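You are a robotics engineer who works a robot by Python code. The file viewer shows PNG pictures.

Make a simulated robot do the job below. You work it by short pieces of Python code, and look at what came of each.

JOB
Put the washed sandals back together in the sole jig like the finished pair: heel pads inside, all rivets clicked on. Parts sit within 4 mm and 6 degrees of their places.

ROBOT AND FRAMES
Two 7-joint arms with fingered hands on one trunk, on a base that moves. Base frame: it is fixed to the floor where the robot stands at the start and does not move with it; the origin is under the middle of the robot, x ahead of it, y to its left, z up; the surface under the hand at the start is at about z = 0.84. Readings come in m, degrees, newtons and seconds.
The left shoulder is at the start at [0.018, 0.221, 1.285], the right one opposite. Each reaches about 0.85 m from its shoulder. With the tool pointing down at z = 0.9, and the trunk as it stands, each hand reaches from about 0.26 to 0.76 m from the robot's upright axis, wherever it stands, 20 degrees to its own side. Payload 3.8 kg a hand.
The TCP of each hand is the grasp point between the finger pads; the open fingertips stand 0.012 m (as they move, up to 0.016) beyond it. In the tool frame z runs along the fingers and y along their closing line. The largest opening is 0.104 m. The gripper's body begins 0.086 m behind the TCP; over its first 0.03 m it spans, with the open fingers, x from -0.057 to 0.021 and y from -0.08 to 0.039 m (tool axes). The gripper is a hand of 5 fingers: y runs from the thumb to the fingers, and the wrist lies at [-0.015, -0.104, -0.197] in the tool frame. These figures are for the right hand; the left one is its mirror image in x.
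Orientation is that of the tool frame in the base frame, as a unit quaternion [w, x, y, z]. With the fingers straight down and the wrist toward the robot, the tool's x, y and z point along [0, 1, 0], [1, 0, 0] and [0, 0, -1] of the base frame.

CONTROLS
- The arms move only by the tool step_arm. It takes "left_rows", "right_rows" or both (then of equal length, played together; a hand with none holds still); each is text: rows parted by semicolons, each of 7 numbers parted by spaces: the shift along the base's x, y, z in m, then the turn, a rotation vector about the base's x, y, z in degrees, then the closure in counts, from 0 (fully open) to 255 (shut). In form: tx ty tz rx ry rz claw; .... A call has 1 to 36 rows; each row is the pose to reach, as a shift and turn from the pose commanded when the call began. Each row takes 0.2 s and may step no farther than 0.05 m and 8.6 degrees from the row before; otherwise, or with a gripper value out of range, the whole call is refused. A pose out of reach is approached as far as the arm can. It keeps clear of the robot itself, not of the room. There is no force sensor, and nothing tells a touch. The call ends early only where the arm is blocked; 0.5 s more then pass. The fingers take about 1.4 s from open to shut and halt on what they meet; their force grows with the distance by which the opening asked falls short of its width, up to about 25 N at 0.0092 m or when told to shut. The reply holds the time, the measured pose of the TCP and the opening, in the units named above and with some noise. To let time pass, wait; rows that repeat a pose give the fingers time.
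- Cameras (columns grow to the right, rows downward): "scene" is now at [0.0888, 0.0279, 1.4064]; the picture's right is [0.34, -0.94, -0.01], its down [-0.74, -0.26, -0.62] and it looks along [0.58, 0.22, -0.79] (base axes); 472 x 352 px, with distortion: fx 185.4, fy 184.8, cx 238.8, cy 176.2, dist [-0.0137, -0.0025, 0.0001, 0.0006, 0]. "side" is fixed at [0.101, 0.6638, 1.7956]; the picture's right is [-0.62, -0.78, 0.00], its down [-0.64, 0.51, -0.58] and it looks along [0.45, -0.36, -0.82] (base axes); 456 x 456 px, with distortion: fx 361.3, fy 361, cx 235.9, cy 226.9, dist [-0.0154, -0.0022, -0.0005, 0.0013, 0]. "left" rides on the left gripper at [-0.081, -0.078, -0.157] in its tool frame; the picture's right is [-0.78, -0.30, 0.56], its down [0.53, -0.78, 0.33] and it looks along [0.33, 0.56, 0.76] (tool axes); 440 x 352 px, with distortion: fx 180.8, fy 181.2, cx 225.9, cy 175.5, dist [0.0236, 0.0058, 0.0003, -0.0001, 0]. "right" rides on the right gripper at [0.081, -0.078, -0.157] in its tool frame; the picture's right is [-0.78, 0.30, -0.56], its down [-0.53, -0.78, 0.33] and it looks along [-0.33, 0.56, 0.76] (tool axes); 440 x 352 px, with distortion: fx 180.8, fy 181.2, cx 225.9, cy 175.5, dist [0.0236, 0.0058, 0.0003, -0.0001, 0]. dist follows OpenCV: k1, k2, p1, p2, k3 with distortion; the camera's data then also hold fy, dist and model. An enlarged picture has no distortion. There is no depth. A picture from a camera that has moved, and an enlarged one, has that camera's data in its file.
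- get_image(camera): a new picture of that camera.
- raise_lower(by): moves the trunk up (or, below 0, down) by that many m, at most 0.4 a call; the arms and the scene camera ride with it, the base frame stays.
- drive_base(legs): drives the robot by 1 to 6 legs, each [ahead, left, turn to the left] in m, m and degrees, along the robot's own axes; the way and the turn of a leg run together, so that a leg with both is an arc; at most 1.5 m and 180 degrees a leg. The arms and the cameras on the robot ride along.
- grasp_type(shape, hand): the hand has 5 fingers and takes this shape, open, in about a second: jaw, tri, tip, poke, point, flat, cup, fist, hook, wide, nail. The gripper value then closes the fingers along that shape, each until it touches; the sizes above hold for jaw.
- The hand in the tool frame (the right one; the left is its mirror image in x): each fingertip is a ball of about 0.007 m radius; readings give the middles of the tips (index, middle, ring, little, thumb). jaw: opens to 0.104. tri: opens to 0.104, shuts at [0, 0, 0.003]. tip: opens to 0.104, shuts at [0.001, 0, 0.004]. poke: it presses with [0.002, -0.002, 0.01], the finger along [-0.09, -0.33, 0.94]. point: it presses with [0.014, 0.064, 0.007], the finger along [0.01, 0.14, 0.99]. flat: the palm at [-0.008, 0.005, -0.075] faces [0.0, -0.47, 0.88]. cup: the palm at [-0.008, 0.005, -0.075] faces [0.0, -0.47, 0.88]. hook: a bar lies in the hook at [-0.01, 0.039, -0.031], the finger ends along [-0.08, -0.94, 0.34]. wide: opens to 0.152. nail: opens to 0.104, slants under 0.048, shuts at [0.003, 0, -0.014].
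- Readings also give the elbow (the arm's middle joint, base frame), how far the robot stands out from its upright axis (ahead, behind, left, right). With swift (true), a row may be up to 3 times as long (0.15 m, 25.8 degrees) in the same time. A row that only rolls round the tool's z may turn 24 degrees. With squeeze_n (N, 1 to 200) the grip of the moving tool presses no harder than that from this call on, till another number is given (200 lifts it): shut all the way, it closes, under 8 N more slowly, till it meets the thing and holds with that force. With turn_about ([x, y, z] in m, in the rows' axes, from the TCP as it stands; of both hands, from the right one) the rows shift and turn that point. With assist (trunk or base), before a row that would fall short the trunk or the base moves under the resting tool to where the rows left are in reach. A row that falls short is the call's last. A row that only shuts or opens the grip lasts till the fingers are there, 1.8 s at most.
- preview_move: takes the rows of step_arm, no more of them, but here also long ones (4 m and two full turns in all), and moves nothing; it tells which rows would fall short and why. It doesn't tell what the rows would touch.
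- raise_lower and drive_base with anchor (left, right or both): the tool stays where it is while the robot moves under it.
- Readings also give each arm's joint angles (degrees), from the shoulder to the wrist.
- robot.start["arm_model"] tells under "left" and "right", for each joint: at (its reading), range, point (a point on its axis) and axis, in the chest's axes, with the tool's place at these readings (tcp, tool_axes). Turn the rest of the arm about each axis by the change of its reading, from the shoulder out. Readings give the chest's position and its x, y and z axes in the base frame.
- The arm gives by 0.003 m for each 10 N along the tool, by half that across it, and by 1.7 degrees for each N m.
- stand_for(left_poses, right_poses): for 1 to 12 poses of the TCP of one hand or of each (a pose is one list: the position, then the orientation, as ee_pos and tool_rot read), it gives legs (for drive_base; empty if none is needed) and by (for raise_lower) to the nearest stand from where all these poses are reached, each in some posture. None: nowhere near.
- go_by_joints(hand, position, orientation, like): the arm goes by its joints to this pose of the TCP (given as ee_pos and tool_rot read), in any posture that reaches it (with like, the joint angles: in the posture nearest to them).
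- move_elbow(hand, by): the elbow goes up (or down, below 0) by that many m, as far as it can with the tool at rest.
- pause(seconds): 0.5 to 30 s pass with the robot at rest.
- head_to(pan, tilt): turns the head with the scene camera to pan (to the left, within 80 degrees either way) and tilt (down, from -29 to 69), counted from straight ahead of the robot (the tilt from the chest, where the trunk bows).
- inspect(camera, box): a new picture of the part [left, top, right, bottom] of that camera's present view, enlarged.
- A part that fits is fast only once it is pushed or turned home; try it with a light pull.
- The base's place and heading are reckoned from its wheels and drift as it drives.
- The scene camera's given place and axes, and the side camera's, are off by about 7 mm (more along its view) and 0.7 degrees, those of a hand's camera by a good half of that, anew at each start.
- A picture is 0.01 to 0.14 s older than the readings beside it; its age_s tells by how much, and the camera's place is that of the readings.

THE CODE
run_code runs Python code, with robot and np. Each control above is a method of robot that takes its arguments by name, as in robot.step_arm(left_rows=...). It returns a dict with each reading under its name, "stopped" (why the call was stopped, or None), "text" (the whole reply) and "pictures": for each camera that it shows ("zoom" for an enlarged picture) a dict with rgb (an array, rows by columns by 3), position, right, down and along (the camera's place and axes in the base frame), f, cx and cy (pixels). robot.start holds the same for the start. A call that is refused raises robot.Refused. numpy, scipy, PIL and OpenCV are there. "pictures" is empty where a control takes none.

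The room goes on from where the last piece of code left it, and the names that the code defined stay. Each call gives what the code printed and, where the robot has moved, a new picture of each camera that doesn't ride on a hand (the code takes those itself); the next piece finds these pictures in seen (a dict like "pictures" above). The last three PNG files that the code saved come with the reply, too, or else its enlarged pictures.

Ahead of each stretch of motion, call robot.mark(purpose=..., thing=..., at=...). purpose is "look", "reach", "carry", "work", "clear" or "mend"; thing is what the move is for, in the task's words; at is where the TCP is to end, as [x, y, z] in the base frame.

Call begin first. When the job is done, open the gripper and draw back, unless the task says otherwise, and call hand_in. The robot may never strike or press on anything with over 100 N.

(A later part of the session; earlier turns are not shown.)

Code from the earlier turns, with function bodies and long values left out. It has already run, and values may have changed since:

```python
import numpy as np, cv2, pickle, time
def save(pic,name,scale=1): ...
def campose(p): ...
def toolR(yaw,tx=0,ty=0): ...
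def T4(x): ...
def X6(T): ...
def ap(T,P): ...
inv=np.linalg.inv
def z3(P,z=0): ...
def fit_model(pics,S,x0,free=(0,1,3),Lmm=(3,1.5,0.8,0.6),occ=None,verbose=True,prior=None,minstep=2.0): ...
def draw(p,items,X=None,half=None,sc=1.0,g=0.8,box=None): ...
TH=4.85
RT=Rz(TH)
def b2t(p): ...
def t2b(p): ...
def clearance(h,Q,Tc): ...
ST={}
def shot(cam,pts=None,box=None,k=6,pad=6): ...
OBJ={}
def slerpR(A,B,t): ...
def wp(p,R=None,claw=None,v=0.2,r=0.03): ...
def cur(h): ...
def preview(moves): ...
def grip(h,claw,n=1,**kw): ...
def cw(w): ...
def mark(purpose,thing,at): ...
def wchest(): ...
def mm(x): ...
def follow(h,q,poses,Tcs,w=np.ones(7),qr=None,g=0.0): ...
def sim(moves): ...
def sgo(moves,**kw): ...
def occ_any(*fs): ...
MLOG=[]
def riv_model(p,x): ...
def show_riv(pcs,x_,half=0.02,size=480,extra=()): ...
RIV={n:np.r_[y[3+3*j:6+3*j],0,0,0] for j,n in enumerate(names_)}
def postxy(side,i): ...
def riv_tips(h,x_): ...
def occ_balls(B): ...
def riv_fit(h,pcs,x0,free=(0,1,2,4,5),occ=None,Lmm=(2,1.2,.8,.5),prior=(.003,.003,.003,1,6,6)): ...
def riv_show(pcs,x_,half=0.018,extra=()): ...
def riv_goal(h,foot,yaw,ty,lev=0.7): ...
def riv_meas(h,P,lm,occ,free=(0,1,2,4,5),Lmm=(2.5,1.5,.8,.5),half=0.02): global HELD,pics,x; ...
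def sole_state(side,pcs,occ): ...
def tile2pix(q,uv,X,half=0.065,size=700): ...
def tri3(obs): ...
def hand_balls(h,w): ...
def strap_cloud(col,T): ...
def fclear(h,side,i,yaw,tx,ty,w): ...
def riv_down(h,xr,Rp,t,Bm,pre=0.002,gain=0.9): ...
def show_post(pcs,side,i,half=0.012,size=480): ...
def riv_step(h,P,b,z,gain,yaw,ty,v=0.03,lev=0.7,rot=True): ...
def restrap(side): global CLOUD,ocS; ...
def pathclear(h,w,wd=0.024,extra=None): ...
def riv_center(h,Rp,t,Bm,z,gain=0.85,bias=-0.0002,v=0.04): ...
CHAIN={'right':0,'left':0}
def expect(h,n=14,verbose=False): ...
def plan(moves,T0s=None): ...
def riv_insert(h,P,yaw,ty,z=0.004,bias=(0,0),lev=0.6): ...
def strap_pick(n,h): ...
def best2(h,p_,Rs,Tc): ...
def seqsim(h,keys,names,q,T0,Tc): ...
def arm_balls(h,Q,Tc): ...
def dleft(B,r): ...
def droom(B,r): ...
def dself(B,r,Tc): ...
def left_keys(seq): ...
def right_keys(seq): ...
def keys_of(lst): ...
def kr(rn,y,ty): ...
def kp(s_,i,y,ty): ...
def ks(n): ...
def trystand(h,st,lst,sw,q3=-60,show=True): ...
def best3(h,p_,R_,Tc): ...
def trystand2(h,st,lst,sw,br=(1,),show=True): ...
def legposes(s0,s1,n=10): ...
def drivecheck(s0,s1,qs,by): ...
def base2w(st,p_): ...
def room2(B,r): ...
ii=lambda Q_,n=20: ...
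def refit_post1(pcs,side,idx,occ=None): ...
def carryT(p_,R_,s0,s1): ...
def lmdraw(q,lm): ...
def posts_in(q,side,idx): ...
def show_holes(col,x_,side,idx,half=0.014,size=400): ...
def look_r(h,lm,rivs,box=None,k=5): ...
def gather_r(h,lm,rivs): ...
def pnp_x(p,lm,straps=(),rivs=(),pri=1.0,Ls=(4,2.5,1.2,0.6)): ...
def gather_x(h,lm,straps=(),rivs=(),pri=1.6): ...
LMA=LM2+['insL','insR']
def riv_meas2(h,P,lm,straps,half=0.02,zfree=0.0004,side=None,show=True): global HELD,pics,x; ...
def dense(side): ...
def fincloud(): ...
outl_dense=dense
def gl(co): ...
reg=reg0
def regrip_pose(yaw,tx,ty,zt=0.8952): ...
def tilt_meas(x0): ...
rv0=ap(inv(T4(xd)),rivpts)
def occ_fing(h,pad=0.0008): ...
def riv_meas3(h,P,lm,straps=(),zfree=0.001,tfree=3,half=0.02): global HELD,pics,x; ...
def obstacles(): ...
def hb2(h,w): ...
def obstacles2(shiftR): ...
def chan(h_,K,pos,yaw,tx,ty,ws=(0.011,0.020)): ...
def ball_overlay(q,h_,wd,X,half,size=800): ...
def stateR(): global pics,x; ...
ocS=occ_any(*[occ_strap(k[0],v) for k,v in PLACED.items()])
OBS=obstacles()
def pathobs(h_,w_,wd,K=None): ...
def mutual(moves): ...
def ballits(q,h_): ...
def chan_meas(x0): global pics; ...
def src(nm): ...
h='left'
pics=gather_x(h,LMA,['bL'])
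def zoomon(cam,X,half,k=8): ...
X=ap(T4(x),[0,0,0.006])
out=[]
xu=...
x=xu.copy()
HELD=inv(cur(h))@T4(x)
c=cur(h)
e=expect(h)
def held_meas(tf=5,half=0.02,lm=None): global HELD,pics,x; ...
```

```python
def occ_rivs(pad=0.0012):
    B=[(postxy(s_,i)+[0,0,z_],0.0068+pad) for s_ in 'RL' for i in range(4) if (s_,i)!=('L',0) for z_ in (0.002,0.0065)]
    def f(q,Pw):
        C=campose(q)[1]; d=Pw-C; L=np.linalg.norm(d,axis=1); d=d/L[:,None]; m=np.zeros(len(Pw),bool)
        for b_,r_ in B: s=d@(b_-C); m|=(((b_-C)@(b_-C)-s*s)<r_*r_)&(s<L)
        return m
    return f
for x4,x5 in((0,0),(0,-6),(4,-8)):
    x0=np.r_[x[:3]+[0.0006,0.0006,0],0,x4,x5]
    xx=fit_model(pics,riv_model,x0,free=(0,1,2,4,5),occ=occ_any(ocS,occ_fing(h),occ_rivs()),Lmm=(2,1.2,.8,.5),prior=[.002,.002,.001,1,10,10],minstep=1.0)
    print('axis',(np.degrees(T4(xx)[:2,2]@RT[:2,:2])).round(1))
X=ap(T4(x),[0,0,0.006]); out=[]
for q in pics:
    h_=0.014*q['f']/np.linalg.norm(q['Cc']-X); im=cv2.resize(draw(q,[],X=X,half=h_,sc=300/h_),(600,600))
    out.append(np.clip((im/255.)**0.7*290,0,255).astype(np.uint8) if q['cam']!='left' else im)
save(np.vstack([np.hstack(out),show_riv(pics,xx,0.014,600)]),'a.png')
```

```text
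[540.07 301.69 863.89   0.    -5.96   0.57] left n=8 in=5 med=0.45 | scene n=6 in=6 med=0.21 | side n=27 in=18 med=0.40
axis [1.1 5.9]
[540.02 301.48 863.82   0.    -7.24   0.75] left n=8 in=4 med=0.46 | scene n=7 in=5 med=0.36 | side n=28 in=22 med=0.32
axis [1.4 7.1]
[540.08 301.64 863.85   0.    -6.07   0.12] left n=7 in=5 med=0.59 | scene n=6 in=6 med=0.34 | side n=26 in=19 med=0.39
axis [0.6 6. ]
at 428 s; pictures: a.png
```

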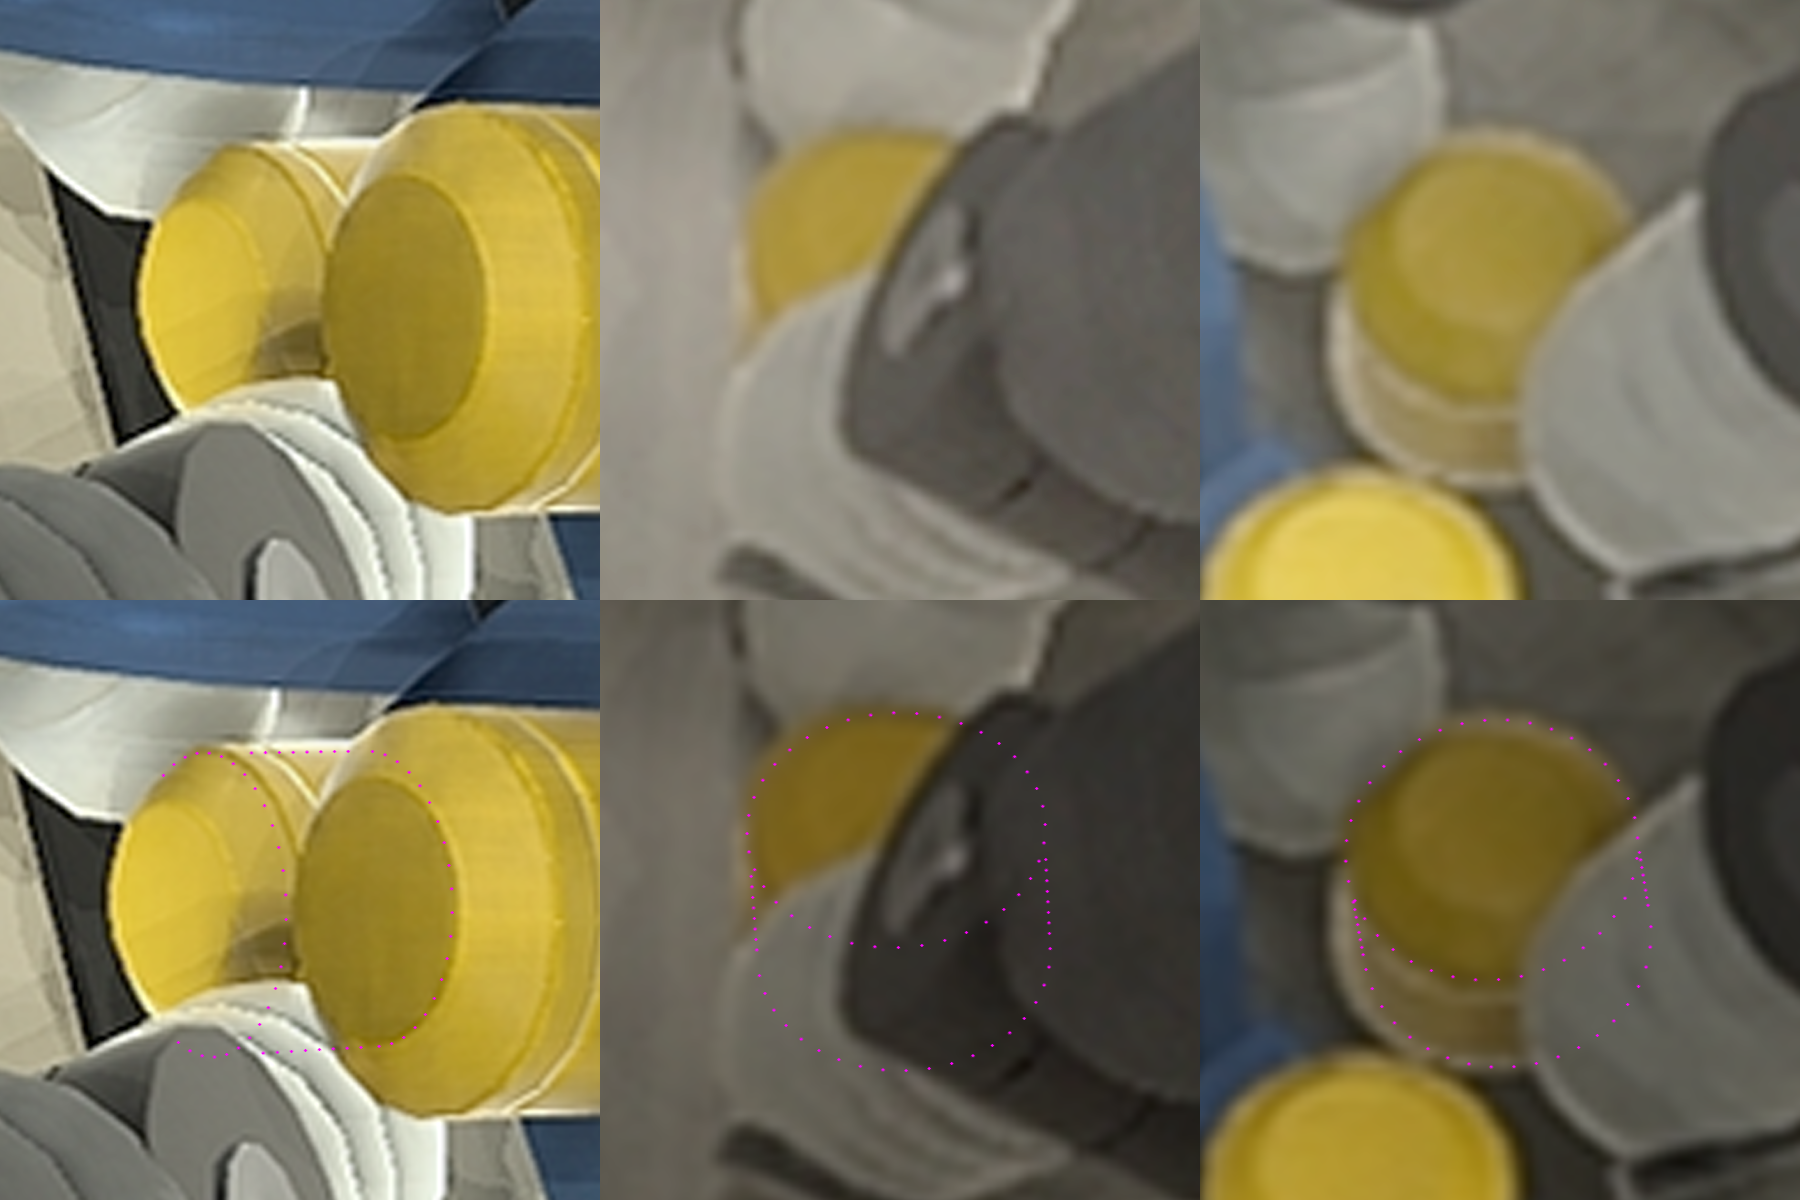

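```python
xh=np.r_[xx[:3]+[0.0004,0.0003,-0.0002],0,-1.5,-3.0]; print('axis',(np.degrees(T4(xh)[:2,2]@RT[:2,:2])).round(1))
HELD=inv(cur(h))@T4(xh)
oL=b2t(ap(T4(OBJ['insL']['x']),z3(outl_dense('L'),0)))
for u_ in (0.49,0.5,0.505,0.51,0.52):
    m=(abs(oL[:,0]-u_)<0.0012)&(oL[:,1]<0.31); print(u_,oL[m,1].mean())
S_=t2b([0.505,0.2845,0.8848]); c=expect(h); Rk=c[:3,:3]
gS=S_-Rk@HELD[:3,3]
up=c[:3,3].copy(); up[2]=gS[2]+0.017
wL=[wp(up,None,None,v=0.06,r=0.008),wp(gS+t2b([0.006,-0.003,0.016]),None,None,v=0.09,r=0.008),wp(gS+[0,0,0.003],None,None,v=0.04)]
sim({h:wL}); pathobs(h,wL,0.011); preview({h:wL}); mutual({h:wL})
pl=plan({h:wL})[h][1]; print([(b2t(r_[0]+r_[1]@HELD[:3,3])*1000).round().astype(int).tolist() for r_ in pl])
print('rivet clear',[round(float(OBS.query(r_[0]+r_[1]@HELD[:3,3]+rv0)[0].min()*1000),1) for r_ in pl])
B,Rr,N=hb2(h,0.021); d_=OBS.query(B@Rk.T+gS)[0]-Rr; print([(N[j],round(d_[j]*1000,1)) for j in np.argsort(d_)[:12]])
```

```text
axis [-2.9  1.7]
0.49 0.28140852172155956
0.5 0.2763994292883255
0.505 0.27479812361813855
0.51 0.2735881378367074
0.52 0.27218745283498597
sim left 10 rows q [  86.   -0.  -90.  103.   38. -105.   71.] sw 87 cl min 0.106 end 0.146 jm min 9 end 10 d 0.435
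left clear [7.8, 10.1, 13.3, 14.1, 6.5, 5.4, 9.3, 10.3, 6.1, 4.8]
10 rows: every row is in reach
arms apart [145. 139. 131. 126. 138. 151. 165. 174. 180. 181.]
[[564, 254, 868], [564, 254, 877], [564, 254, 889], [561, 256, 901], [546, 263, 901], [530, 272, 901], [515, 279, 901], [508, 283, 895], [506, 284, 889], [505, 284, 888]]
rivet clear [12.0, 12.0, 12.8, 13.9, 7.8, 6.1, 15.9, 10.1, 4.4, 3.1]
[('i2', np.float64(1.8)), ('i2', np.float64(2.4)), ('i2', np.float64(2.5)), ('i2', np.float64(2.6)), ('t2', np.float64(2.9)), ('i1', np.float64(2.9)), ('i2', np.float64(2.9)), ('i2', np.float64(3.1)), ('i2', np.float64(3.1)), ('i2', np.float64(3.9)), ('i1', np.float64(3.9)), ('i2', np.float64(4.3))]
at 428 s; pictures: scene, side
```

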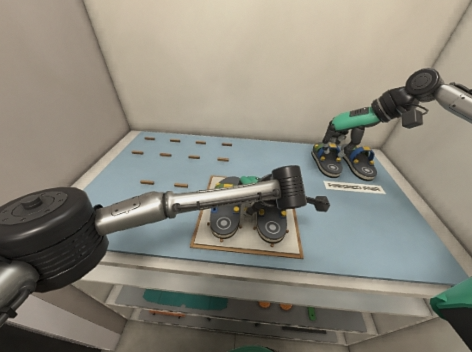

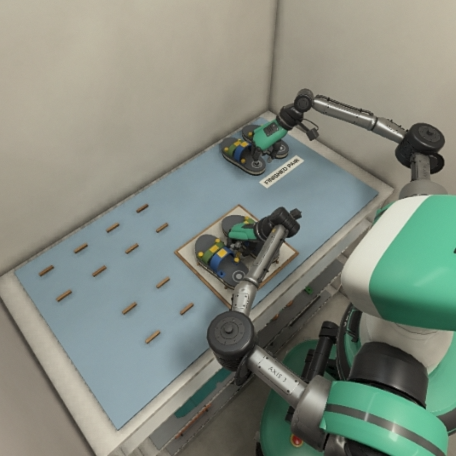

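```python
wL=[wp(up,None,None,v=0.06,r=0.008),wp(up+t2b([-0.035,0.006,0]),None,None,v=0.09,r=0.012),wp(gS+t2b([0.002,-0.004,0.014]),None,None,v=0.08,r=0.006),wp(gS+[0,0,0.0035],None,None,v=0.04)]
pathobs(h,wL,0.011); pl=plan({h:wL})[h][1]; print('rivet clear',[round(float(OBS.query(r_[0]+r_[1]@HELD[:3,3]+rv0)[0].min()*1000),1) for r_ in pl])
mark('mend','rivet',gS)
sgo({h:wL},squeeze_n=2.5); CHAIN[h]=len(MLOG)-1
print(h,'w %.1f'%(ST[h+'_grip_width']*1000),(np.array(ST[h+'_fingertips'])*1000).round(1).tolist())
held_meas(half=0.03)
```

```text
left clear [7.8, 10.2, 13.3, 15.0, 12.1, 11.0, 10.1, 12.2, 6.7, 5.3]
rivet clear [12.0, 12.0, 12.9, 14.8, 12.6, 13.5, 15.2, 10.9, 5.0, 3.6]
sim left 10 rows q [  86.   -0.  -90.  103.   38. -105.   71.] sw 87 cl min 0.106 end 0.146 jm min 9 end 10 d 0.435
left 10 rows; off [ 0.4  1.2 -3. ] [-0.01 -0.07 -0.01]
left p [479.5 317.4 899.4] ypr [ 7.88  0.7  21.35] w 10.9 tip q [  86.    0.  -90.  103.   38. -105.   70.] E [0.328 0.53  1.086] cl 0.145
t 430.4 base [0.0638, 0.2407, 25.7] chest [0.0723, 0.2426, 1.1525] out [0.545, 0.373, 0.329, 0.566]
left w 10.9 [[-1.2, 12.1, 4.4], [7.8, -2.7, -52.0], [25.2, -7.0, -59.3], [35.3, -7.9, -64.5], [0.6, -12.4, 3.3]]
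pnp left [ 0.06 -0.06  0.11] [ 0.28  0.97 -0.12] n 462 in 338 med 0.42
left true [478.84 327.8  899.45] [ 8.86  0.69 21.44]
pnp scene [ 0.    0.01 -0.03] [-0.49  0.48  0.24] n 234 in 234 med 0.12
pnp side [-0.01 -0.01 -0.02] [-0.15 -0.35 -0.13] n 680 in 562 med 0.31
now off its mean by [-0.  0.  0.] n 1
[479.28 328.03 886.75  -0.01  -1.51  -2.37] left n=29 in=28 med=0.12 | scene n=10 in=9 med=0.41 | side n=32 in=26 med=0.31
in hand change [-0.2   0.04  0.56  0.   -0.03  0.58] foot [505.3 286.3 886.8] axis [-2.2  1.7]
tips from rivet (across, along pinch, up) [[0.5, 11.6, 8.3], [0.4, -12.9, 10.2]]
at 430 s; pictures: scene, side, a.png
```

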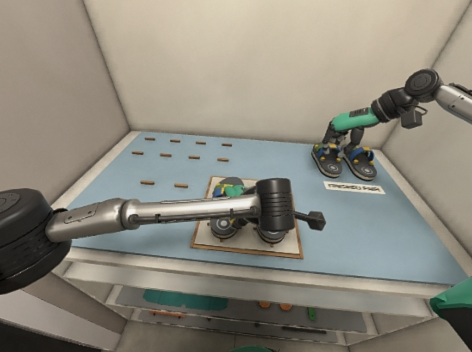

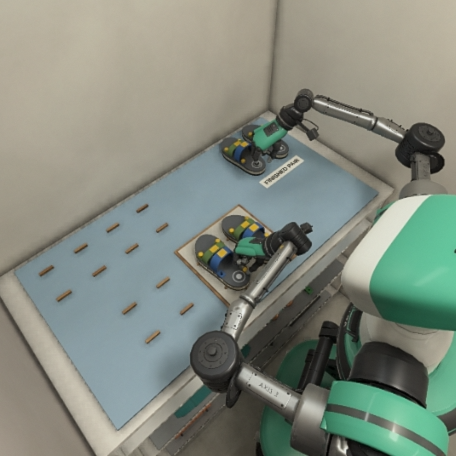

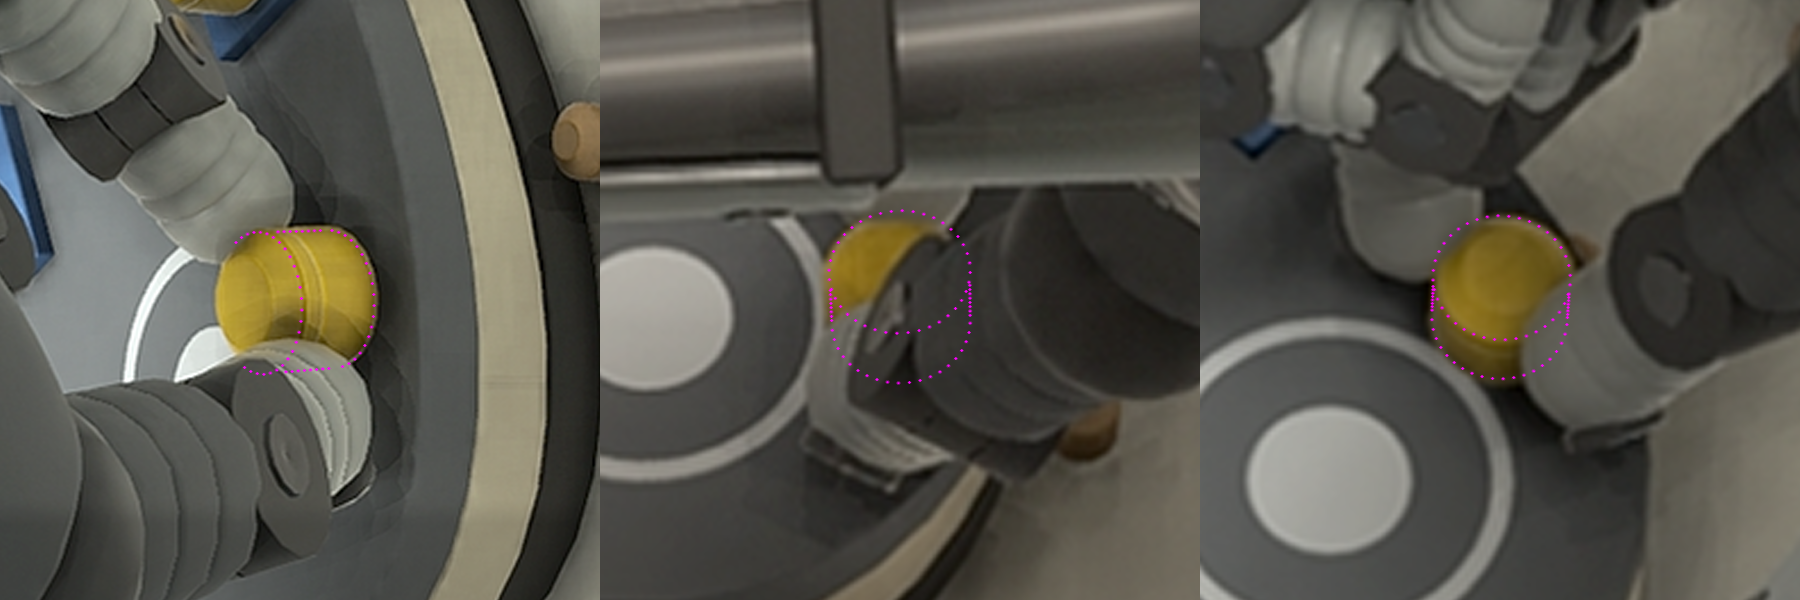

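```python
HELD=inv(cur(h))@T4(x); c=cur(h)
p1=c[:3,3]+t2b([-0.0003,-0.0016,-0.0021])
sgo({h:[wp(p1+[0,0,0.0012],None,None,v=0.012,r=0.0005),wp(p1,None,None,v=0.008)]},squeeze_n=2.5)
held_meas(half=0.03)
```

```text
sim left 3 rows q [  85.    0.  -91.  102.   38. -105.   71.] sw 87 cl min 0.142 end 0.142 jm min 10 end 10 d 0.436
left 3 rows; off [-0.7 -0.3  1.4] [ 0.02  0.02 -0.05]
left p [478.6 315.4 898.7] ypr [ 7.82  0.71 21.38] w 10.9 tip q [  85.   -0.  -90.  102.   38. -105.   71.] E [0.326 0.531 1.082] cl 0.144
t 431.2 base [0.0638, 0.2407, 25.7] chest [0.0721, 0.2427, 1.1526] out [0.545, 0.373, 0.329, 0.566]
pnp left [ 0.03 -0.07  0.07] [ 0.31  0.68 -0.78] n 452 in 335 med 0.35
left true [477.88 325.64 898.13] [ 8.86  0.7  21.46]
pnp scene [ 0.    0.01 -0.03] [-0.59  0.51  0.24] n 229 in 229 med 0.12
pnp side [-0.01 -0.01 -0.02] [-0.16 -0.33 -0.12] n 692 in 576 med 0.32
now off its mean by [-0.3 -0.2  0.3] n 2
[478.3  326.24 885.35  -0.01  -0.21  -1.43] left n=32 in=30 med=0.13 | scene n=16 in=12 med=0.39 | side n=36 in=26 med=0.33
in hand change [-0.02  0.36 -0.08  0.    1.29  0.93] foot [504.2 284.6 885.3] axis [-1.4  0.3]
tips from rivet (across, along pinch, up) [[0.2, 12.6, 8.4], [0.0, -12.9, 10.2]]
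at 431 s; pictures: scene, side, a.png
```

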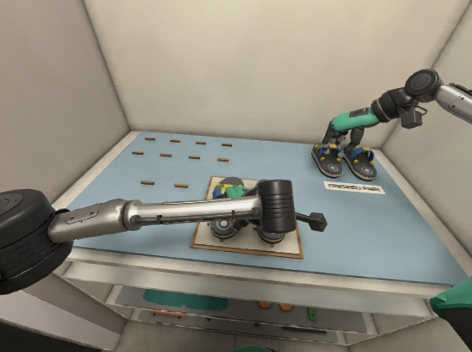

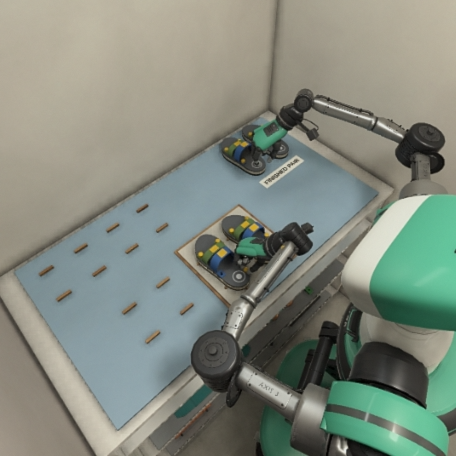

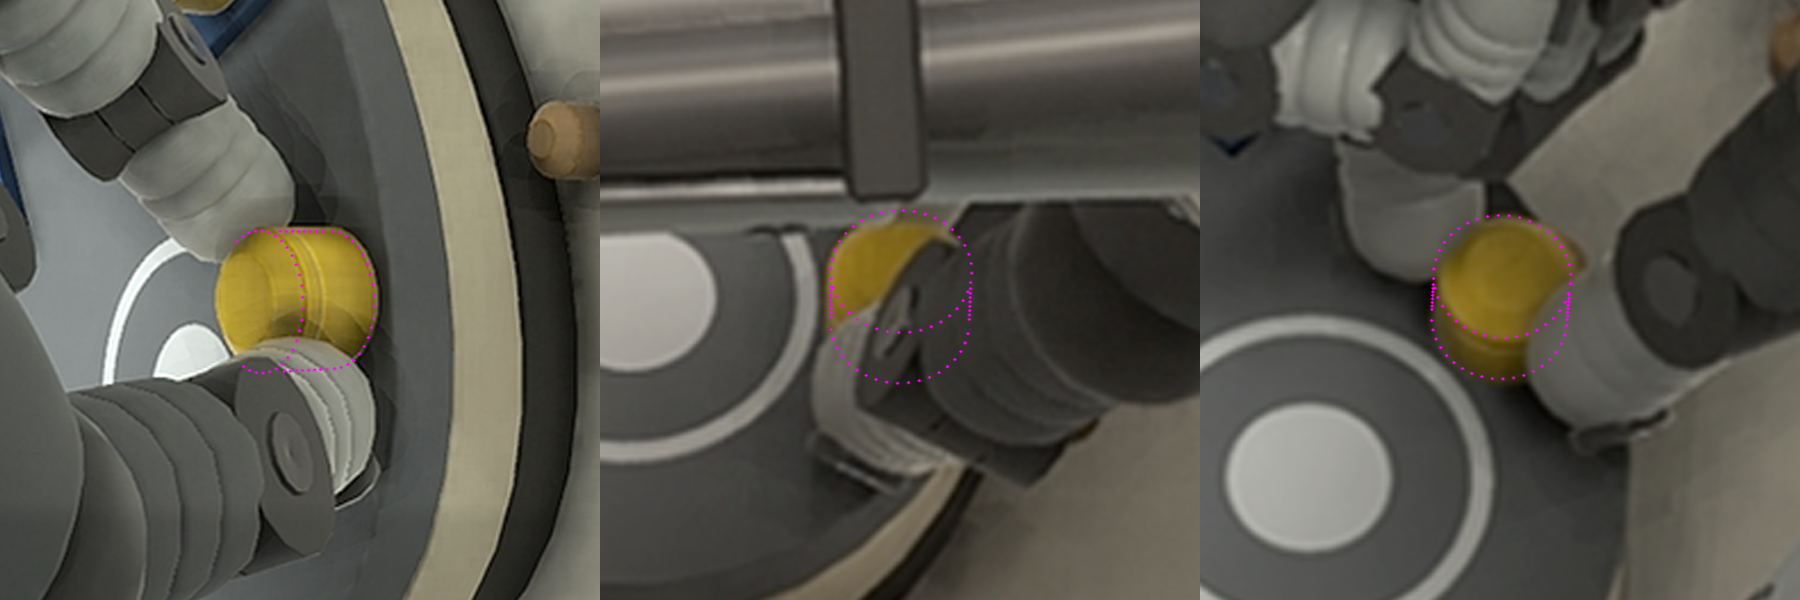

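```python
RIV['r3']=np.r_[x[:2],0.8848,0,0,0]; xr=RIV['r3']
P0=postxy('L',0); print(b2t(P0)*1000)
Tc=wchest()
for yaw,tx,ty in((88,-3,-8),(84,-3,-8),(80,-3,-8),(88,-3,-12)):
    R=toolR(TH+yaw,tx,ty); g_=xr[:3]+[0,0,0.0084]-R@[0.0007,0,0.0035]; gp=g_-xr[:3]+P0
    keys_=[(t2b([0.60,0.20,0.99]),toolR(TH+80,tx,ty)),(g_+[0,0,0.05],R),(g_,R),(g_+[0,0,0.02],R),(gp+[0,0,0.02],R),(gp,R),(gp+[0,0,0.08],R)]
    Q,o=seqsim('right',keys_,['via','over','grip','','','put','up'],np.array(ST['right_joint angles']),cur('right'),Tc)
    print(yaw,tx,ty); print('\n'.join(o))
    for nm,pp in(('grip',g_),('put',gp)):
        for wd in(0.011,0.021):
            B,Rr,N=hb2('right',wd); W=B@R.T+pp; d_=OBS.query(W)[0]-Rr; m=W[:,2]>0.899; j=d_.argmin(); j2=np.where(m)[0][d_[m].argmin()]; print('  ',nm,wd,N[j],round(d_[j]*1000,1),N[j2],round(d_[j2]*1000,1))
```

```text
[543.163  341.792  887.6378]
Traceback (most recent call last):
  File "code381", line 8, in <module>
    Q,o=seqsim('right',keys_,['via','over','grip','','','put','up'],np.array(ST['right_joint angles']),cur('right'),Tc)
        ~~~~~~^^^^^^^^^^^^^^^^^^^^^^^^^^^^^^^^^^^^^^^^^^^^^^^^^^^^^^^^^^^^^^^^^^^^^^^^^^^^^^^^^^^^^^^^^^^^^^^^^^^^^^^^^
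  File "code220", line 2, in seqsim
    ps_,idx=linposes(T0,keys); Q=follow(h,q,ps_,Tc); f=fk(h,Q,Tc); err=np.linalg.norm(f['p']-np.array([a[0] for a in ps_]),axis=1); cl=clearance(h,Q,Tc); j0=0; out=[]
            ~~~~~~~~^^^^^^^^^
  File "code43", line 3, in linposes
    out=[];idx=[]; p,R=T0
                   ^^^
ValueError: too many values to unpack (expected 2)
at 431 s; pictures: none, as the robot has not moved
```

```python
cR=cur('right')
for yaw,tx,ty in((88,-3,-8),(84,-3,-8),(80,-3,-8),(88,-3,-12),(92,-3,-4)):
    R=toolR(TH+yaw,tx,ty); g_=xr[:3]+[0,0,0.0084]-R@[0.0007,0,0.0035]; gp=g_-xr[:3]+P0
    keys_=[(t2b([0.60,0.20,0.99]),toolR(TH+80,tx,ty)),(g_+[0,0,0.05],R),(g_,R),(g_+[0,0,0.02],R),(gp+[0,0,0.02],R),(gp,R),(gp+[0,0,0.08],R)]
    Q,o=seqsim('right',keys_,['via','over','grip','','','put','up'],np.array(ST['right_joint angles']),(cR[:3,3],cR[:3,:3]),Tc)
    print(yaw,tx,ty); print('\n'.join(o))
    for nm,pp in(('grip',g_),('put',gp)):
        for wd in(0.011,0.021):
            B,Rr,N=hb2('right',wd); W=B@R.T+pp; d_=OBS.query(W)[0]-Rr; m=W[:,2]>0.903; j=d_.argmin(); j2=np.where(m)[0][d_[m].argmin()]; print('  ',nm,wd,N[j],round(d_[j]*1000,1),N[j2],round(d_[j2]*1000,1))
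```

```text
88 -3 -8
via   [ 69  78 -53 121  96 -60 -21] sw 79 jm 23(min 23) cl 0.063 err 0.0000 E [ 0.39 -0.18  1.12]
over  [ 67  68 -59 133  79 -58  -6] sw 79 jm 11(min 11) cl 0.085 err 0.0000 E [ 0.42 -0.15  1.09]
grip  [ 62  68 -63 132  72 -52  -7] sw 80 jm 12(min 11) cl 0.119 err 0.0000 E [ 0.42 -0.15  1.08]
put   [ 66  54 -64 119  71 -57  -8] sw 75 jm 25(min 11) cl 0.098 err 0.0000 E [ 0.45 -0.09  1.06]
up    [ 74  53 -59 120  79 -66  -6] sw 74 jm 24(min 24) cl 0.102 err 0.0000 E [ 0.47 -0.08  1.08]
   grip 0.011 t2 1.2 i2 11.2
   grip 0.021 i2 1.9 i2 11.6
   put 0.011 t2 1.4 m1 3.3
   put 0.021 m1 3.3 m1 3.3
84 -3 -8
via   [ 69  78 -53 121  96 -60 -21] sw 79 jm 23(min 23) cl 0.063 err 0.0000 E [ 0.39 -0.18  1.12]
over  [ 67  68 -59 135  75 -59   0] sw 79 jm 9(min 9) cl 0.085 err 0.0000 E [ 0.42 -0.15  1.09]
grip  [ 62  68 -64 133  67 -53   0] sw 80 jm 11(min 9) cl 0.119 err 0.0000 E [ 0.42 -0.15  1.08]
put   [ 66  54 -65 120  66 -58  -2] sw 75 jm 24(min 10) cl 0.098 err 0.0000 E [ 0.45 -0.09  1.06]
up    [ 74  53 -60 121  75 -67   0] sw 74 jm 23(min 23) cl 0.102 err 0.0000 E [ 0.47 -0.08  1.08]
   grip 0.011 t2 1.3 i2 11.3
   grip 0.021 i2 1.6 i2 11.4
   put 0.011 t2 1.3 m1 3.0
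   put 0.021 m1 3.0 m1 3.0
80 -3 -8
via   [ 69  78 -53 121  96 -60 -21] sw 79 jm 23(min 23) cl 0.063 err 0.0000 E [ 0.39 -0.18  1.12]
over  [ 67  68 -60 136  71 -60   6] sw 79 jm 8(min 8) cl 0.085 err 0.0000 E [ 0.42 -0.15  1.09]
grip  [ 62  68 -64 135  63 -54   6] sw 80 jm 9(min 8) cl 0.120 err 0.0000 E [ 0.42 -0.15  1.08]
put   [ 66  54 -65 122  62 -59   5] sw 75 jm 22(min 9) cl 0.097 err 0.0000 E [ 0.45 -0.09  1.05]
up    [ 74  53 -60 122  72 -68   5] sw 74 jm 22(min 21) cl 0.101 err 0.0000 E [ 0.47 -0.08  1.08]
   grip 0.011 t2 1.3 i2 11.2
   grip 0.021 i2 1.5 i2 11.4
   put 0.011 t2 1.3 m1 2.7
   put 0.021 m1 2.7 m1 2.7
88 -3 -12
via   [ 69  80 -53 124  91 -58 -20] sw 80 jm 20(min 20) cl 0.062 err 0.0000 E [ 0.39 -0.19  1.13]
over  [ 66  69 -59 136  74 -58  -4] sw 80 jm 8(min 8) cl 0.082 err 0.0000 E [ 0.42 -0.15  1.09]
grip  [ 61  69 -63 135  66 -52  -4] sw 80 jm 9(min 8) cl 0.117 err 0.0000 E [ 0.42 -0.15  1.08]
put   [ 65  54 -65 122  65 -57  -6] sw 75 jm 22(min 9) cl 0.110 err 0.0000 E [ 0.45 -0.09  1.05]
up    [ 74  53 -59 122  74 -66  -5] sw 74 jm 22(min 21) cl 0.101 err 0.0000 E [ 0.47 -0.09  1.08]
   grip 0.011 t2 1.2 i2 11.0
   grip 0.021 i2 1.9 i2 11.4
   put 0.011 t2 1.4 m1 5.1
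   put 0.021 t2 3.3 m1 5.1
92 -3 -4
via   [ 70  77 -53 118  99 -62 -22] sw 78 jm 26(min 26) cl 0.064 err 0.0000 E [ 0.4  -0.18  1.12]
over  [ 67  67 -59 129  88 -59 -14] sw 78 jm 15(min 15) cl 0.089 err 0.0000 E [ 0.43 -0.14  1.09]
grip  [ 62  67 -63 128  82 -54 -16] sw 80 jm 16(min 15) cl 0.123 err 0.0000 E [ 0.42 -0.15  1.08]
put   [ 67  53 -64 115  80 -58 -16] sw 75 jm 29(min 15) cl 0.096 err 0.0000 E [ 0.46 -0.09  1.06]
up    [ 75  52 -59 115  86 -67 -13] sw 73 jm 29(min 28) cl 0.097 err 0.0000 E [ 0.47 -0.08  1.08]
   grip 0.011 t2 1.1 l0 9.4
   grip 0.021 i2 1.6 l0 9.4
   put 0.011 t2 1.4 m1 2.1
   put 0.021 m1 2.1 m1 2.1
at 431 s; pictures: none, as the robot has not moved
```

```python
mark('clear','rivet',t2b([0.45,0.50,1.0]))
grip('left',cw(0.022))
pics=gather_x(h,LMA,['bL']); xr=fit_model(pics,riv_model,RIV['r3'],free=(0,1,2),occ=occ_any(ocS,occ_fing(h)),Lmm=(2,1.2,.8,.5),minstep=1.0); print(b2t(xr[:3])*1000); RIV['r3']=xr
t,Bm=riv_tips(h,xr); riv_show(pics,xr,0.03)
Rg=toolR(TH+89,-3,-9.5); gr=np.r_[xr[:2],0.8848]+[0,0,0.0084]-Rg@[0.0007,0,0.0035]
cL=cur('left'); cR=cur('right'); parkL=t2b([0.45,0.50,1.0])
wL=[wp(cL[:3,3]+[0,0,0.03],None,None,v=0.08,r=0.01),wp(cL[:3,3]+t2b([-0.008,0.04,0.085]),slerpR(cL[:3,:3],toolR(TH-72,0,5),0.15),None,v=0.2,r=0.04),wp(parkL,toolR(TH-72,0,5),None,v=0.26)]
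wR=[wp(t2b([0.685,0.04,1.0]),toolR(TH+70,0,-6),None,v=0.025,r=0.01),wp(t2b([0.58,0.19,0.99]),toolR(TH+82,-2,-8),cw(0.021),v=0.16,r=0.05),wp(gr+t2b([0.006,-0.01,0.07]),Rg,cw(0.021),v=0.15,r=0.025),wp(gr+[0,0,0.022],Rg,cw(0.021),v=0.09)]
mv={'left':wL,'right':wR}; sim(mv); mutual(mv); pathobs('left',wL,0.022); pathobs('right',wR,0.021)
```

```text
left w 21.7 [[0.0, 19.5, 3.5], [7.8, -2.7, -52.0], [24.6, -5.3, -59.9], [35.3, -7.9, -64.5], [-0.6, -18.4, 3.1]]
pnp left [ 0.02 -0.07  0.08] [ 0.44  0.63 -0.79] n 440 in 318 med 0.38
left true [478.07 325.65 897.86] [ 8.84  0.74 21.45]
pnp scene [-0.    0.01 -0.03] [-0.59  0.45  0.23] n 229 in 229 med 0.13
pnp side [-0.   -0.01 -0.02] [-0.2  -0.32 -0.15] n 685 in 567 med 0.32
[477.85 326.46 884.9    0.     0.     0.  ] left n=57 in=34 med=0.58 | scene n=41 in=18 med=0.83 | side n=66 in=52 med=0.59
[503.7414 284.8882 884.8987]
tips from rivet (across, along pinch, up) [[-0.1, 19.5, 8.5], [-0.3, -18.3, 10.5]]
sim left 19 rows q [ 79.  55. -59. 112. 106. -77. -42.] sw 73 cl min 0.033 end 0.033 jm min 8 end 32 d 0.399
sim right 19 rows q [ 64.  68. -61. 134.  74. -55.  -7.] sw 80 cl min 0.062 end 0.119 jm min 10 end 10 d 0.301
arms apart [180. 172. 163. 162. 175. 192. 193. 194. 179. 160. 141. 124. 109.  95.  83.  86.  99. 112. 115.]
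left clear [3.8, 11.9, 20.6, 33.9, 49.5, 61.9, 73.1, 85.2, 98.5, 113.1, 128.7, 143.2, 158.6, 171.9, 175.0]
right clear [159.2, 155.9, 151.9, 148.1, 143.6, 136.5, 115.5, 95.4, 76.0, 55.4, 43.1, 38.2, 34.2, 41.6, 44.5, 43.3, 40.4, 26.7, 23.4]
at 432 s; pictures: scene, side, a.png
```

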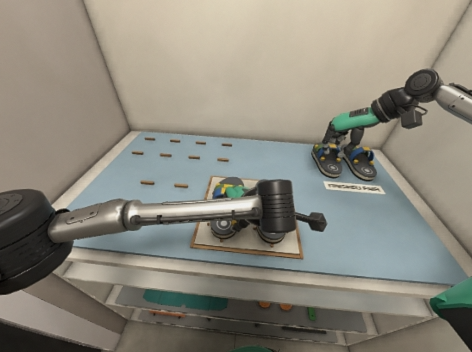

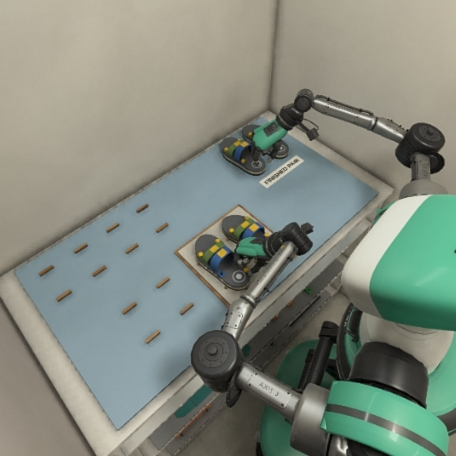

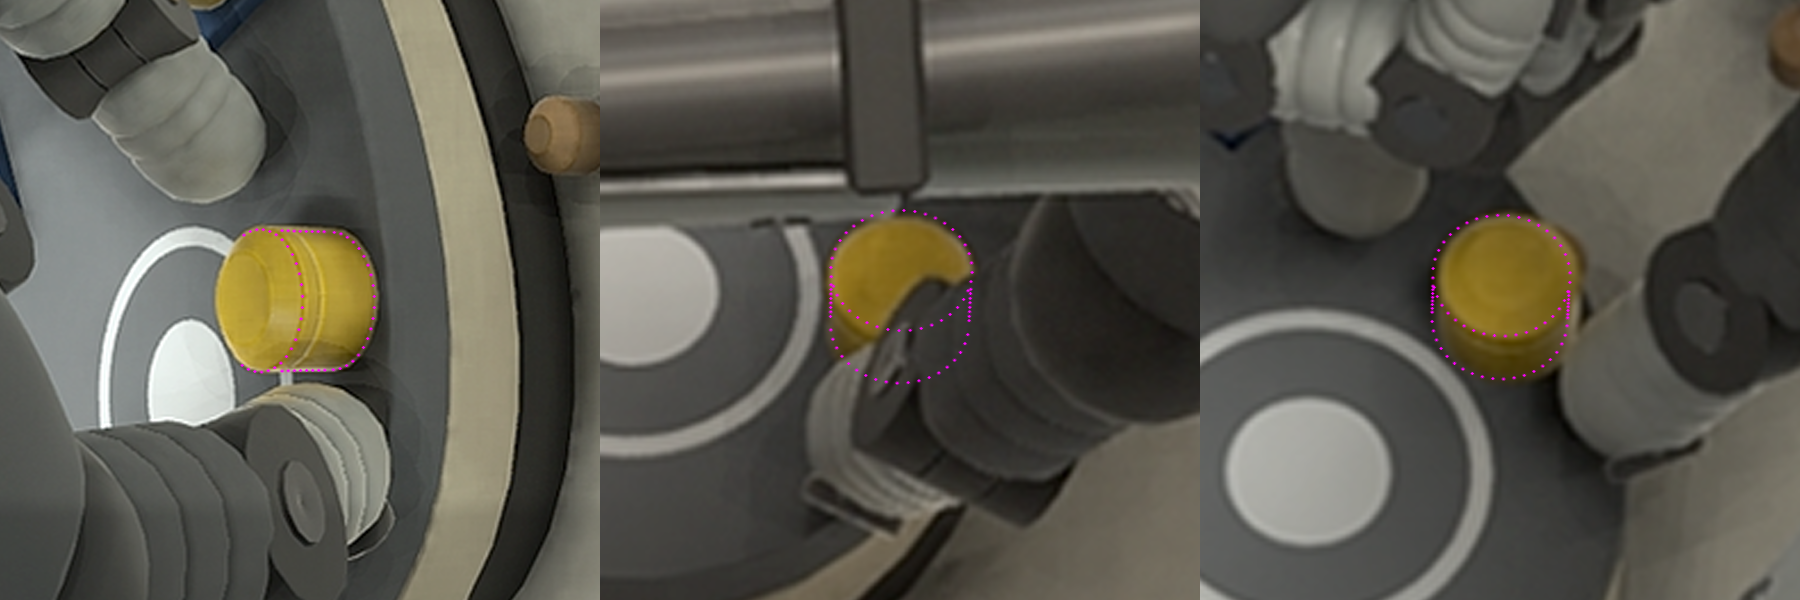

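```python
Tc=wchest(); Cs=[campose(q)[1] for q in pics[1:]]
Qr=follow('right',ST['right_joint angles'],[(r_[0],r_[1]) for r_ in plan({'right':wR})['right'][1]]+[(gr-np.r_[xr[:2],0.8848]+P0+[0,0,0.03],Rg)]*4,Tc); BR=arm_balls('right',Qr[-1:],Tc)
for pk,yw,ty in(([0.45,0.50,1.0],-72,5),([0.45,0.50,1.0],-60,5),([0.46,0.50,0.99],-60,10),([0.47,0.52,0.99],-60,10),([0.47,0.50,0.99],-70,10),([0.48,0.52,0.98],-50,10),([0.48,0.52,0.98],-65,10)):
    w_=wL[:2]+[wp(t2b(pk),toolR(TH+yw,0,ty),None,v=0.26)]; pl=plan({'left':w_})['left'][1]
    Q=follow('left',ST['left_joint angles'],[(r_[0],r_[1]) for r_ in pl],Tc); cl=clearance('left',Q,Tc); Bc,Br=arm_balls('left',Q[-1:],Tc); o=[]
    for C in Cs:
        m=9
        for X in(P0,xr[:3]):
            d=X-C; d/=np.linalg.norm(d); v_=Bc[0]-C; m=min(m,(np.linalg.norm(v_-np.outer(v_@d,d),axis=1)-Br).min())
        o.append(round(m,3))
    print(pk,yw,ty,Q[-1].round(),'cl %.3f'%cl.min(),'view',o,'apart %.3f'%(np.linalg.norm(Bc[0][:,None]-BR[0][0][None],axis=-1)-Br[:,None]-BR[1][None]).min())
```

```text
[0.45, 0.5, 1.0] -72 5 [ 79.  55. -59. 112. 106. -76. -42.] cl 0.033 view [np.float64(0.129), np.float64(0.04)] apart 0.077
[0.45, 0.5, 1.0] -60 5 [ 79.  58. -60. 117. 100. -72. -28.] cl 0.029 view [np.float64(0.134), np.float64(0.045)] apart 0.079
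[0.46, 0.5, 0.99] -60 10 [ 80.  59. -63. 119.  95. -67. -29.] cl 0.028 view [np.float64(0.13), np.float64(0.046)] apart 0.071
[0.47, 0.52, 0.99] -60 10 [ 80.  59. -63. 115.  97. -68. -33.] cl 0.028 view [np.float64(0.15), np.float64(0.066)] apart 0.084
[0.47, 0.5, 0.99] -70 10 [ 80.  55. -63. 112. 101. -71. -42.] cl 0.033 view [np.float64(0.128), np.float64(0.044)] apart 0.065
[0.48, 0.52, 0.98] -50 10 [ 81.  59. -65. 117.  89. -65. -20.] cl 0.029 view [np.float64(0.152), np.float64(0.072)] apart 0.080
[0.48, 0.52, 0.98] -65 10 [ 80.  57. -64. 111. 100. -68. -40.] cl 0.031 view [np.float64(0.147), np.float64(0.069)] apart 0.076
at 432 s; pictures: none, as the robot has not moved
```

```python
RpL=toolR(TH-78,0,5); parkL=t2b([0.455,0.505,1.0])
wL=[wp(cL[:3,3]+[0,0,0.03],None,None,v=0.08,r=0.01),wp(cL[:3,3]+t2b([-0.008,0.04,0.085]),slerpR(cL[:3,:3],RpL,0.2),None,v=0.2,r=0.04),wp(parkL,RpL,None,v=0.26)]
mv={'left':wL,'right':wR}; assert sim(mv); mutual(mv); assert preview(mv)
mark('reach','rivet',gr); CHAIN['left']=0; CHAIN['right']=0
sgo(mv); h='right'; CHAIN[h]=len(MLOG)-2
pics=gather_x(h,LMA,['bL']); expect(h,verbose=True)
xr=fit_model(pics,riv_model,RIV['r3'],free=(0,1,2),occ=occ_any(ocS,occ_fing(h)),Lmm=(2,1.2,.8,.5),minstep=1.0); print(mm(xr-RIV['r3'])); t,Bm=riv_tips(h,xr); riv_show(pics,xr,0.04)
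```

```text
sim left 19 rows q [ 80.  53. -59. 107. 108. -80. -49.] sw 72 cl min 0.036 end 0.036 jm min 8 end 35 d 0.416
sim right 19 rows q [ 64.  68. -61. 134.  74. -55.  -7.] sw 80 cl min 0.062 end 0.119 jm min 10 end 10 d 0.301
arms apart [180. 172. 163. 165. 179. 195. 196. 193. 174. 155. 137. 121. 106.  93.  82.  86. 100. 114. 117.]
19 rows: every row is in reach
sim left 19 rows q [ 80.  53. -59. 107. 108. -80. -49.] sw 72 cl min 0.036 end 0.036 jm min 8 end 35 d 0.416
sim right 19 rows q [ 64.  68. -61. 134.  74. -55.  -7.] sw 80 cl min 0.062 end 0.119 jm min 10 end 10 d 0.301
left 19 rows; off [ 0.2 -0.3  0.5] [-0.35  0.23 -0.11]
right 19 rows; off [ 0.2  0.2 -1.4] [ 0.13  0.12 -0.53]
left p [ 415.4  532.6 1000.7] ypr [-74.28  -0.36   4.66] w 21.7 tip q [ 81.  53. -62. 107. 110. -79. -50.] E [0.15  0.73  1.106] cl 0.037
right p [480.2 315.8 918. ] ypr [92.14 -2.99 -9.42] w 20.4 tip q [ 66.  69. -64. 133.  74. -54.  -6.] E [ 0.412 -0.159  1.089] cl 0.112
t 436.7 base [0.0638, 0.2407, 25.7] chest [0.0731, 0.2436, 1.1538] out [0.516, 0.372, 0.516, 0.553]
pnp right [ 0.16  0.07 -0.03] [ 0.12  0.95 -0.74] n 261 in 203 med 0.40
right true [478.93 326.68 917.56] [93.34 -3.12 -9.45]
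pnp scene [ 0.01 -0.02  0.08] [-0.17 -0.03  0.21] n 389 in 356 med 0.25
pnp side [-0.   -0.01 -0.02] [-0.35 -0.36 -0.08] n 898 in 791 med 0.26
now off its mean by [0. 0. 0.] n 1
[477.13 326.22 885.04   0.     0.     0.  ] right n=71 in=60 med=0.37 | scene n=71 in=61 med=0.18 | side n=60 in=56 med=0.24
[-0.72 -0.24  0.14  0.    0.    0.  ]
tips from rivet (across, along pinch, up) [[-1.6, 18.1, 29.2], [-1.8, -18.5, 28.7]]
at 437 s; pictures: scene, side, a.png
```

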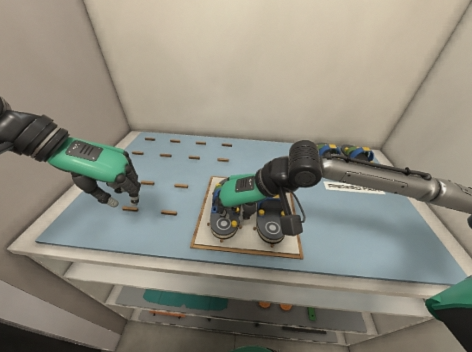

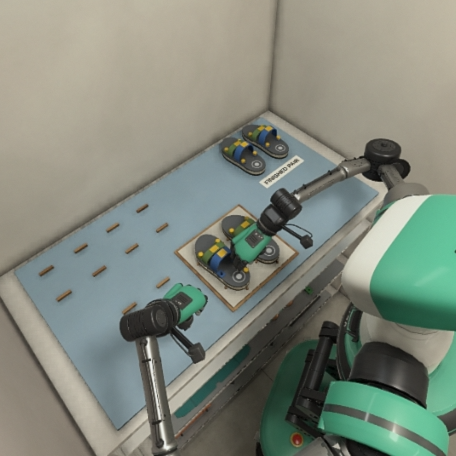

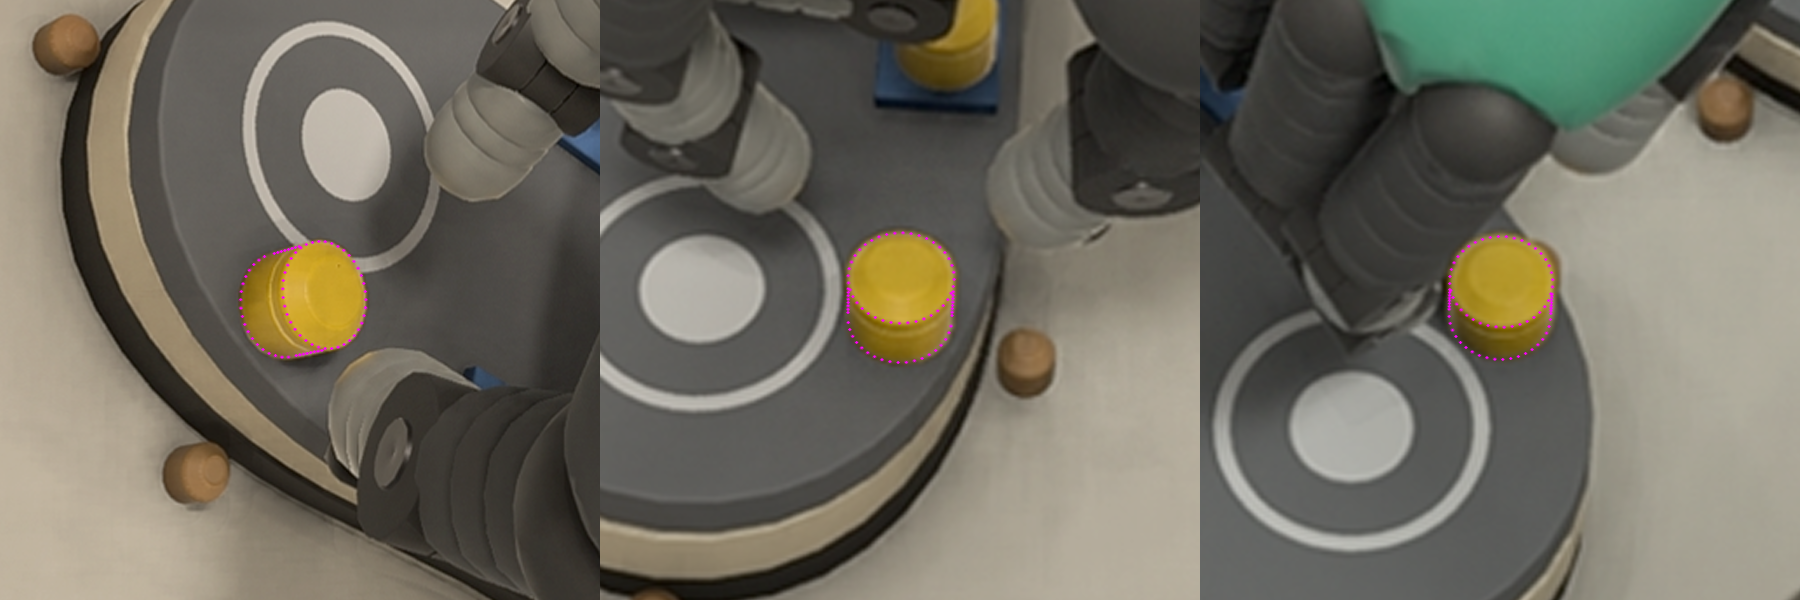

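```python
RIV['r3']=xr; c=cur(h); z_=c[2,3]-(t[:,2].mean()-0.0083)
sgo({h:riv_center(h,Rg,t,Bm,z_)})
t,Bm=chan_meas(RIV['r3'])
```

```text
sim right 5 rows q [ 64.  69. -66. 133.  71. -51.  -7.] sw 82 cl min 0.119 end 0.119 jm min 10 end 11 d 0.303
right 5 rows; off [ 0.2 -0.5  0.2] [0.08 0.09 0.26]
right p [479.1 315.  897.6] ypr [92.65 -3.01 -9.36] w 20.4 tip q [ 64.  69. -66. 133.  72. -52.  -8.] E [ 0.411 -0.16   1.084] cl 0.111
t 437.9 base [0.0638, 0.2407, 25.7] chest [0.0731, 0.2435, 1.1537] out [0.516, 0.373, 0.516, 0.554]
pnp right [ 0.13  0.04 -0.05] [-0.08 -0.01  0.1 ] n 242 in 176 med 0.50
right true [477.7  324.76 897.85] [93.85 -3.1  -9.39]
pnp scene [ 0.02 -0.01  0.03] [-0.26  0.1   0.09] n 452 in 419 med 0.25
pnp side [-0.   -0.01 -0.02] [-0.34 -0.36 -0.05] n 880 in 772 med 0.27
now off its mean by [ 0.  -0.5  0.3] n 2
tips from rivet (across, along pinch, up) [[-0.3, 16.2, 9.5], [-0.4, -20.3, 9.0]]
tips in tool [[2.1, 16.6, 2.2], [0.2, -18.8, 2.8]]
seen tips [[1.3, 15.2, 11.2], [-0.7, -20.1, 9.0]]
at 438 s; pictures: scene, side, a.png
```

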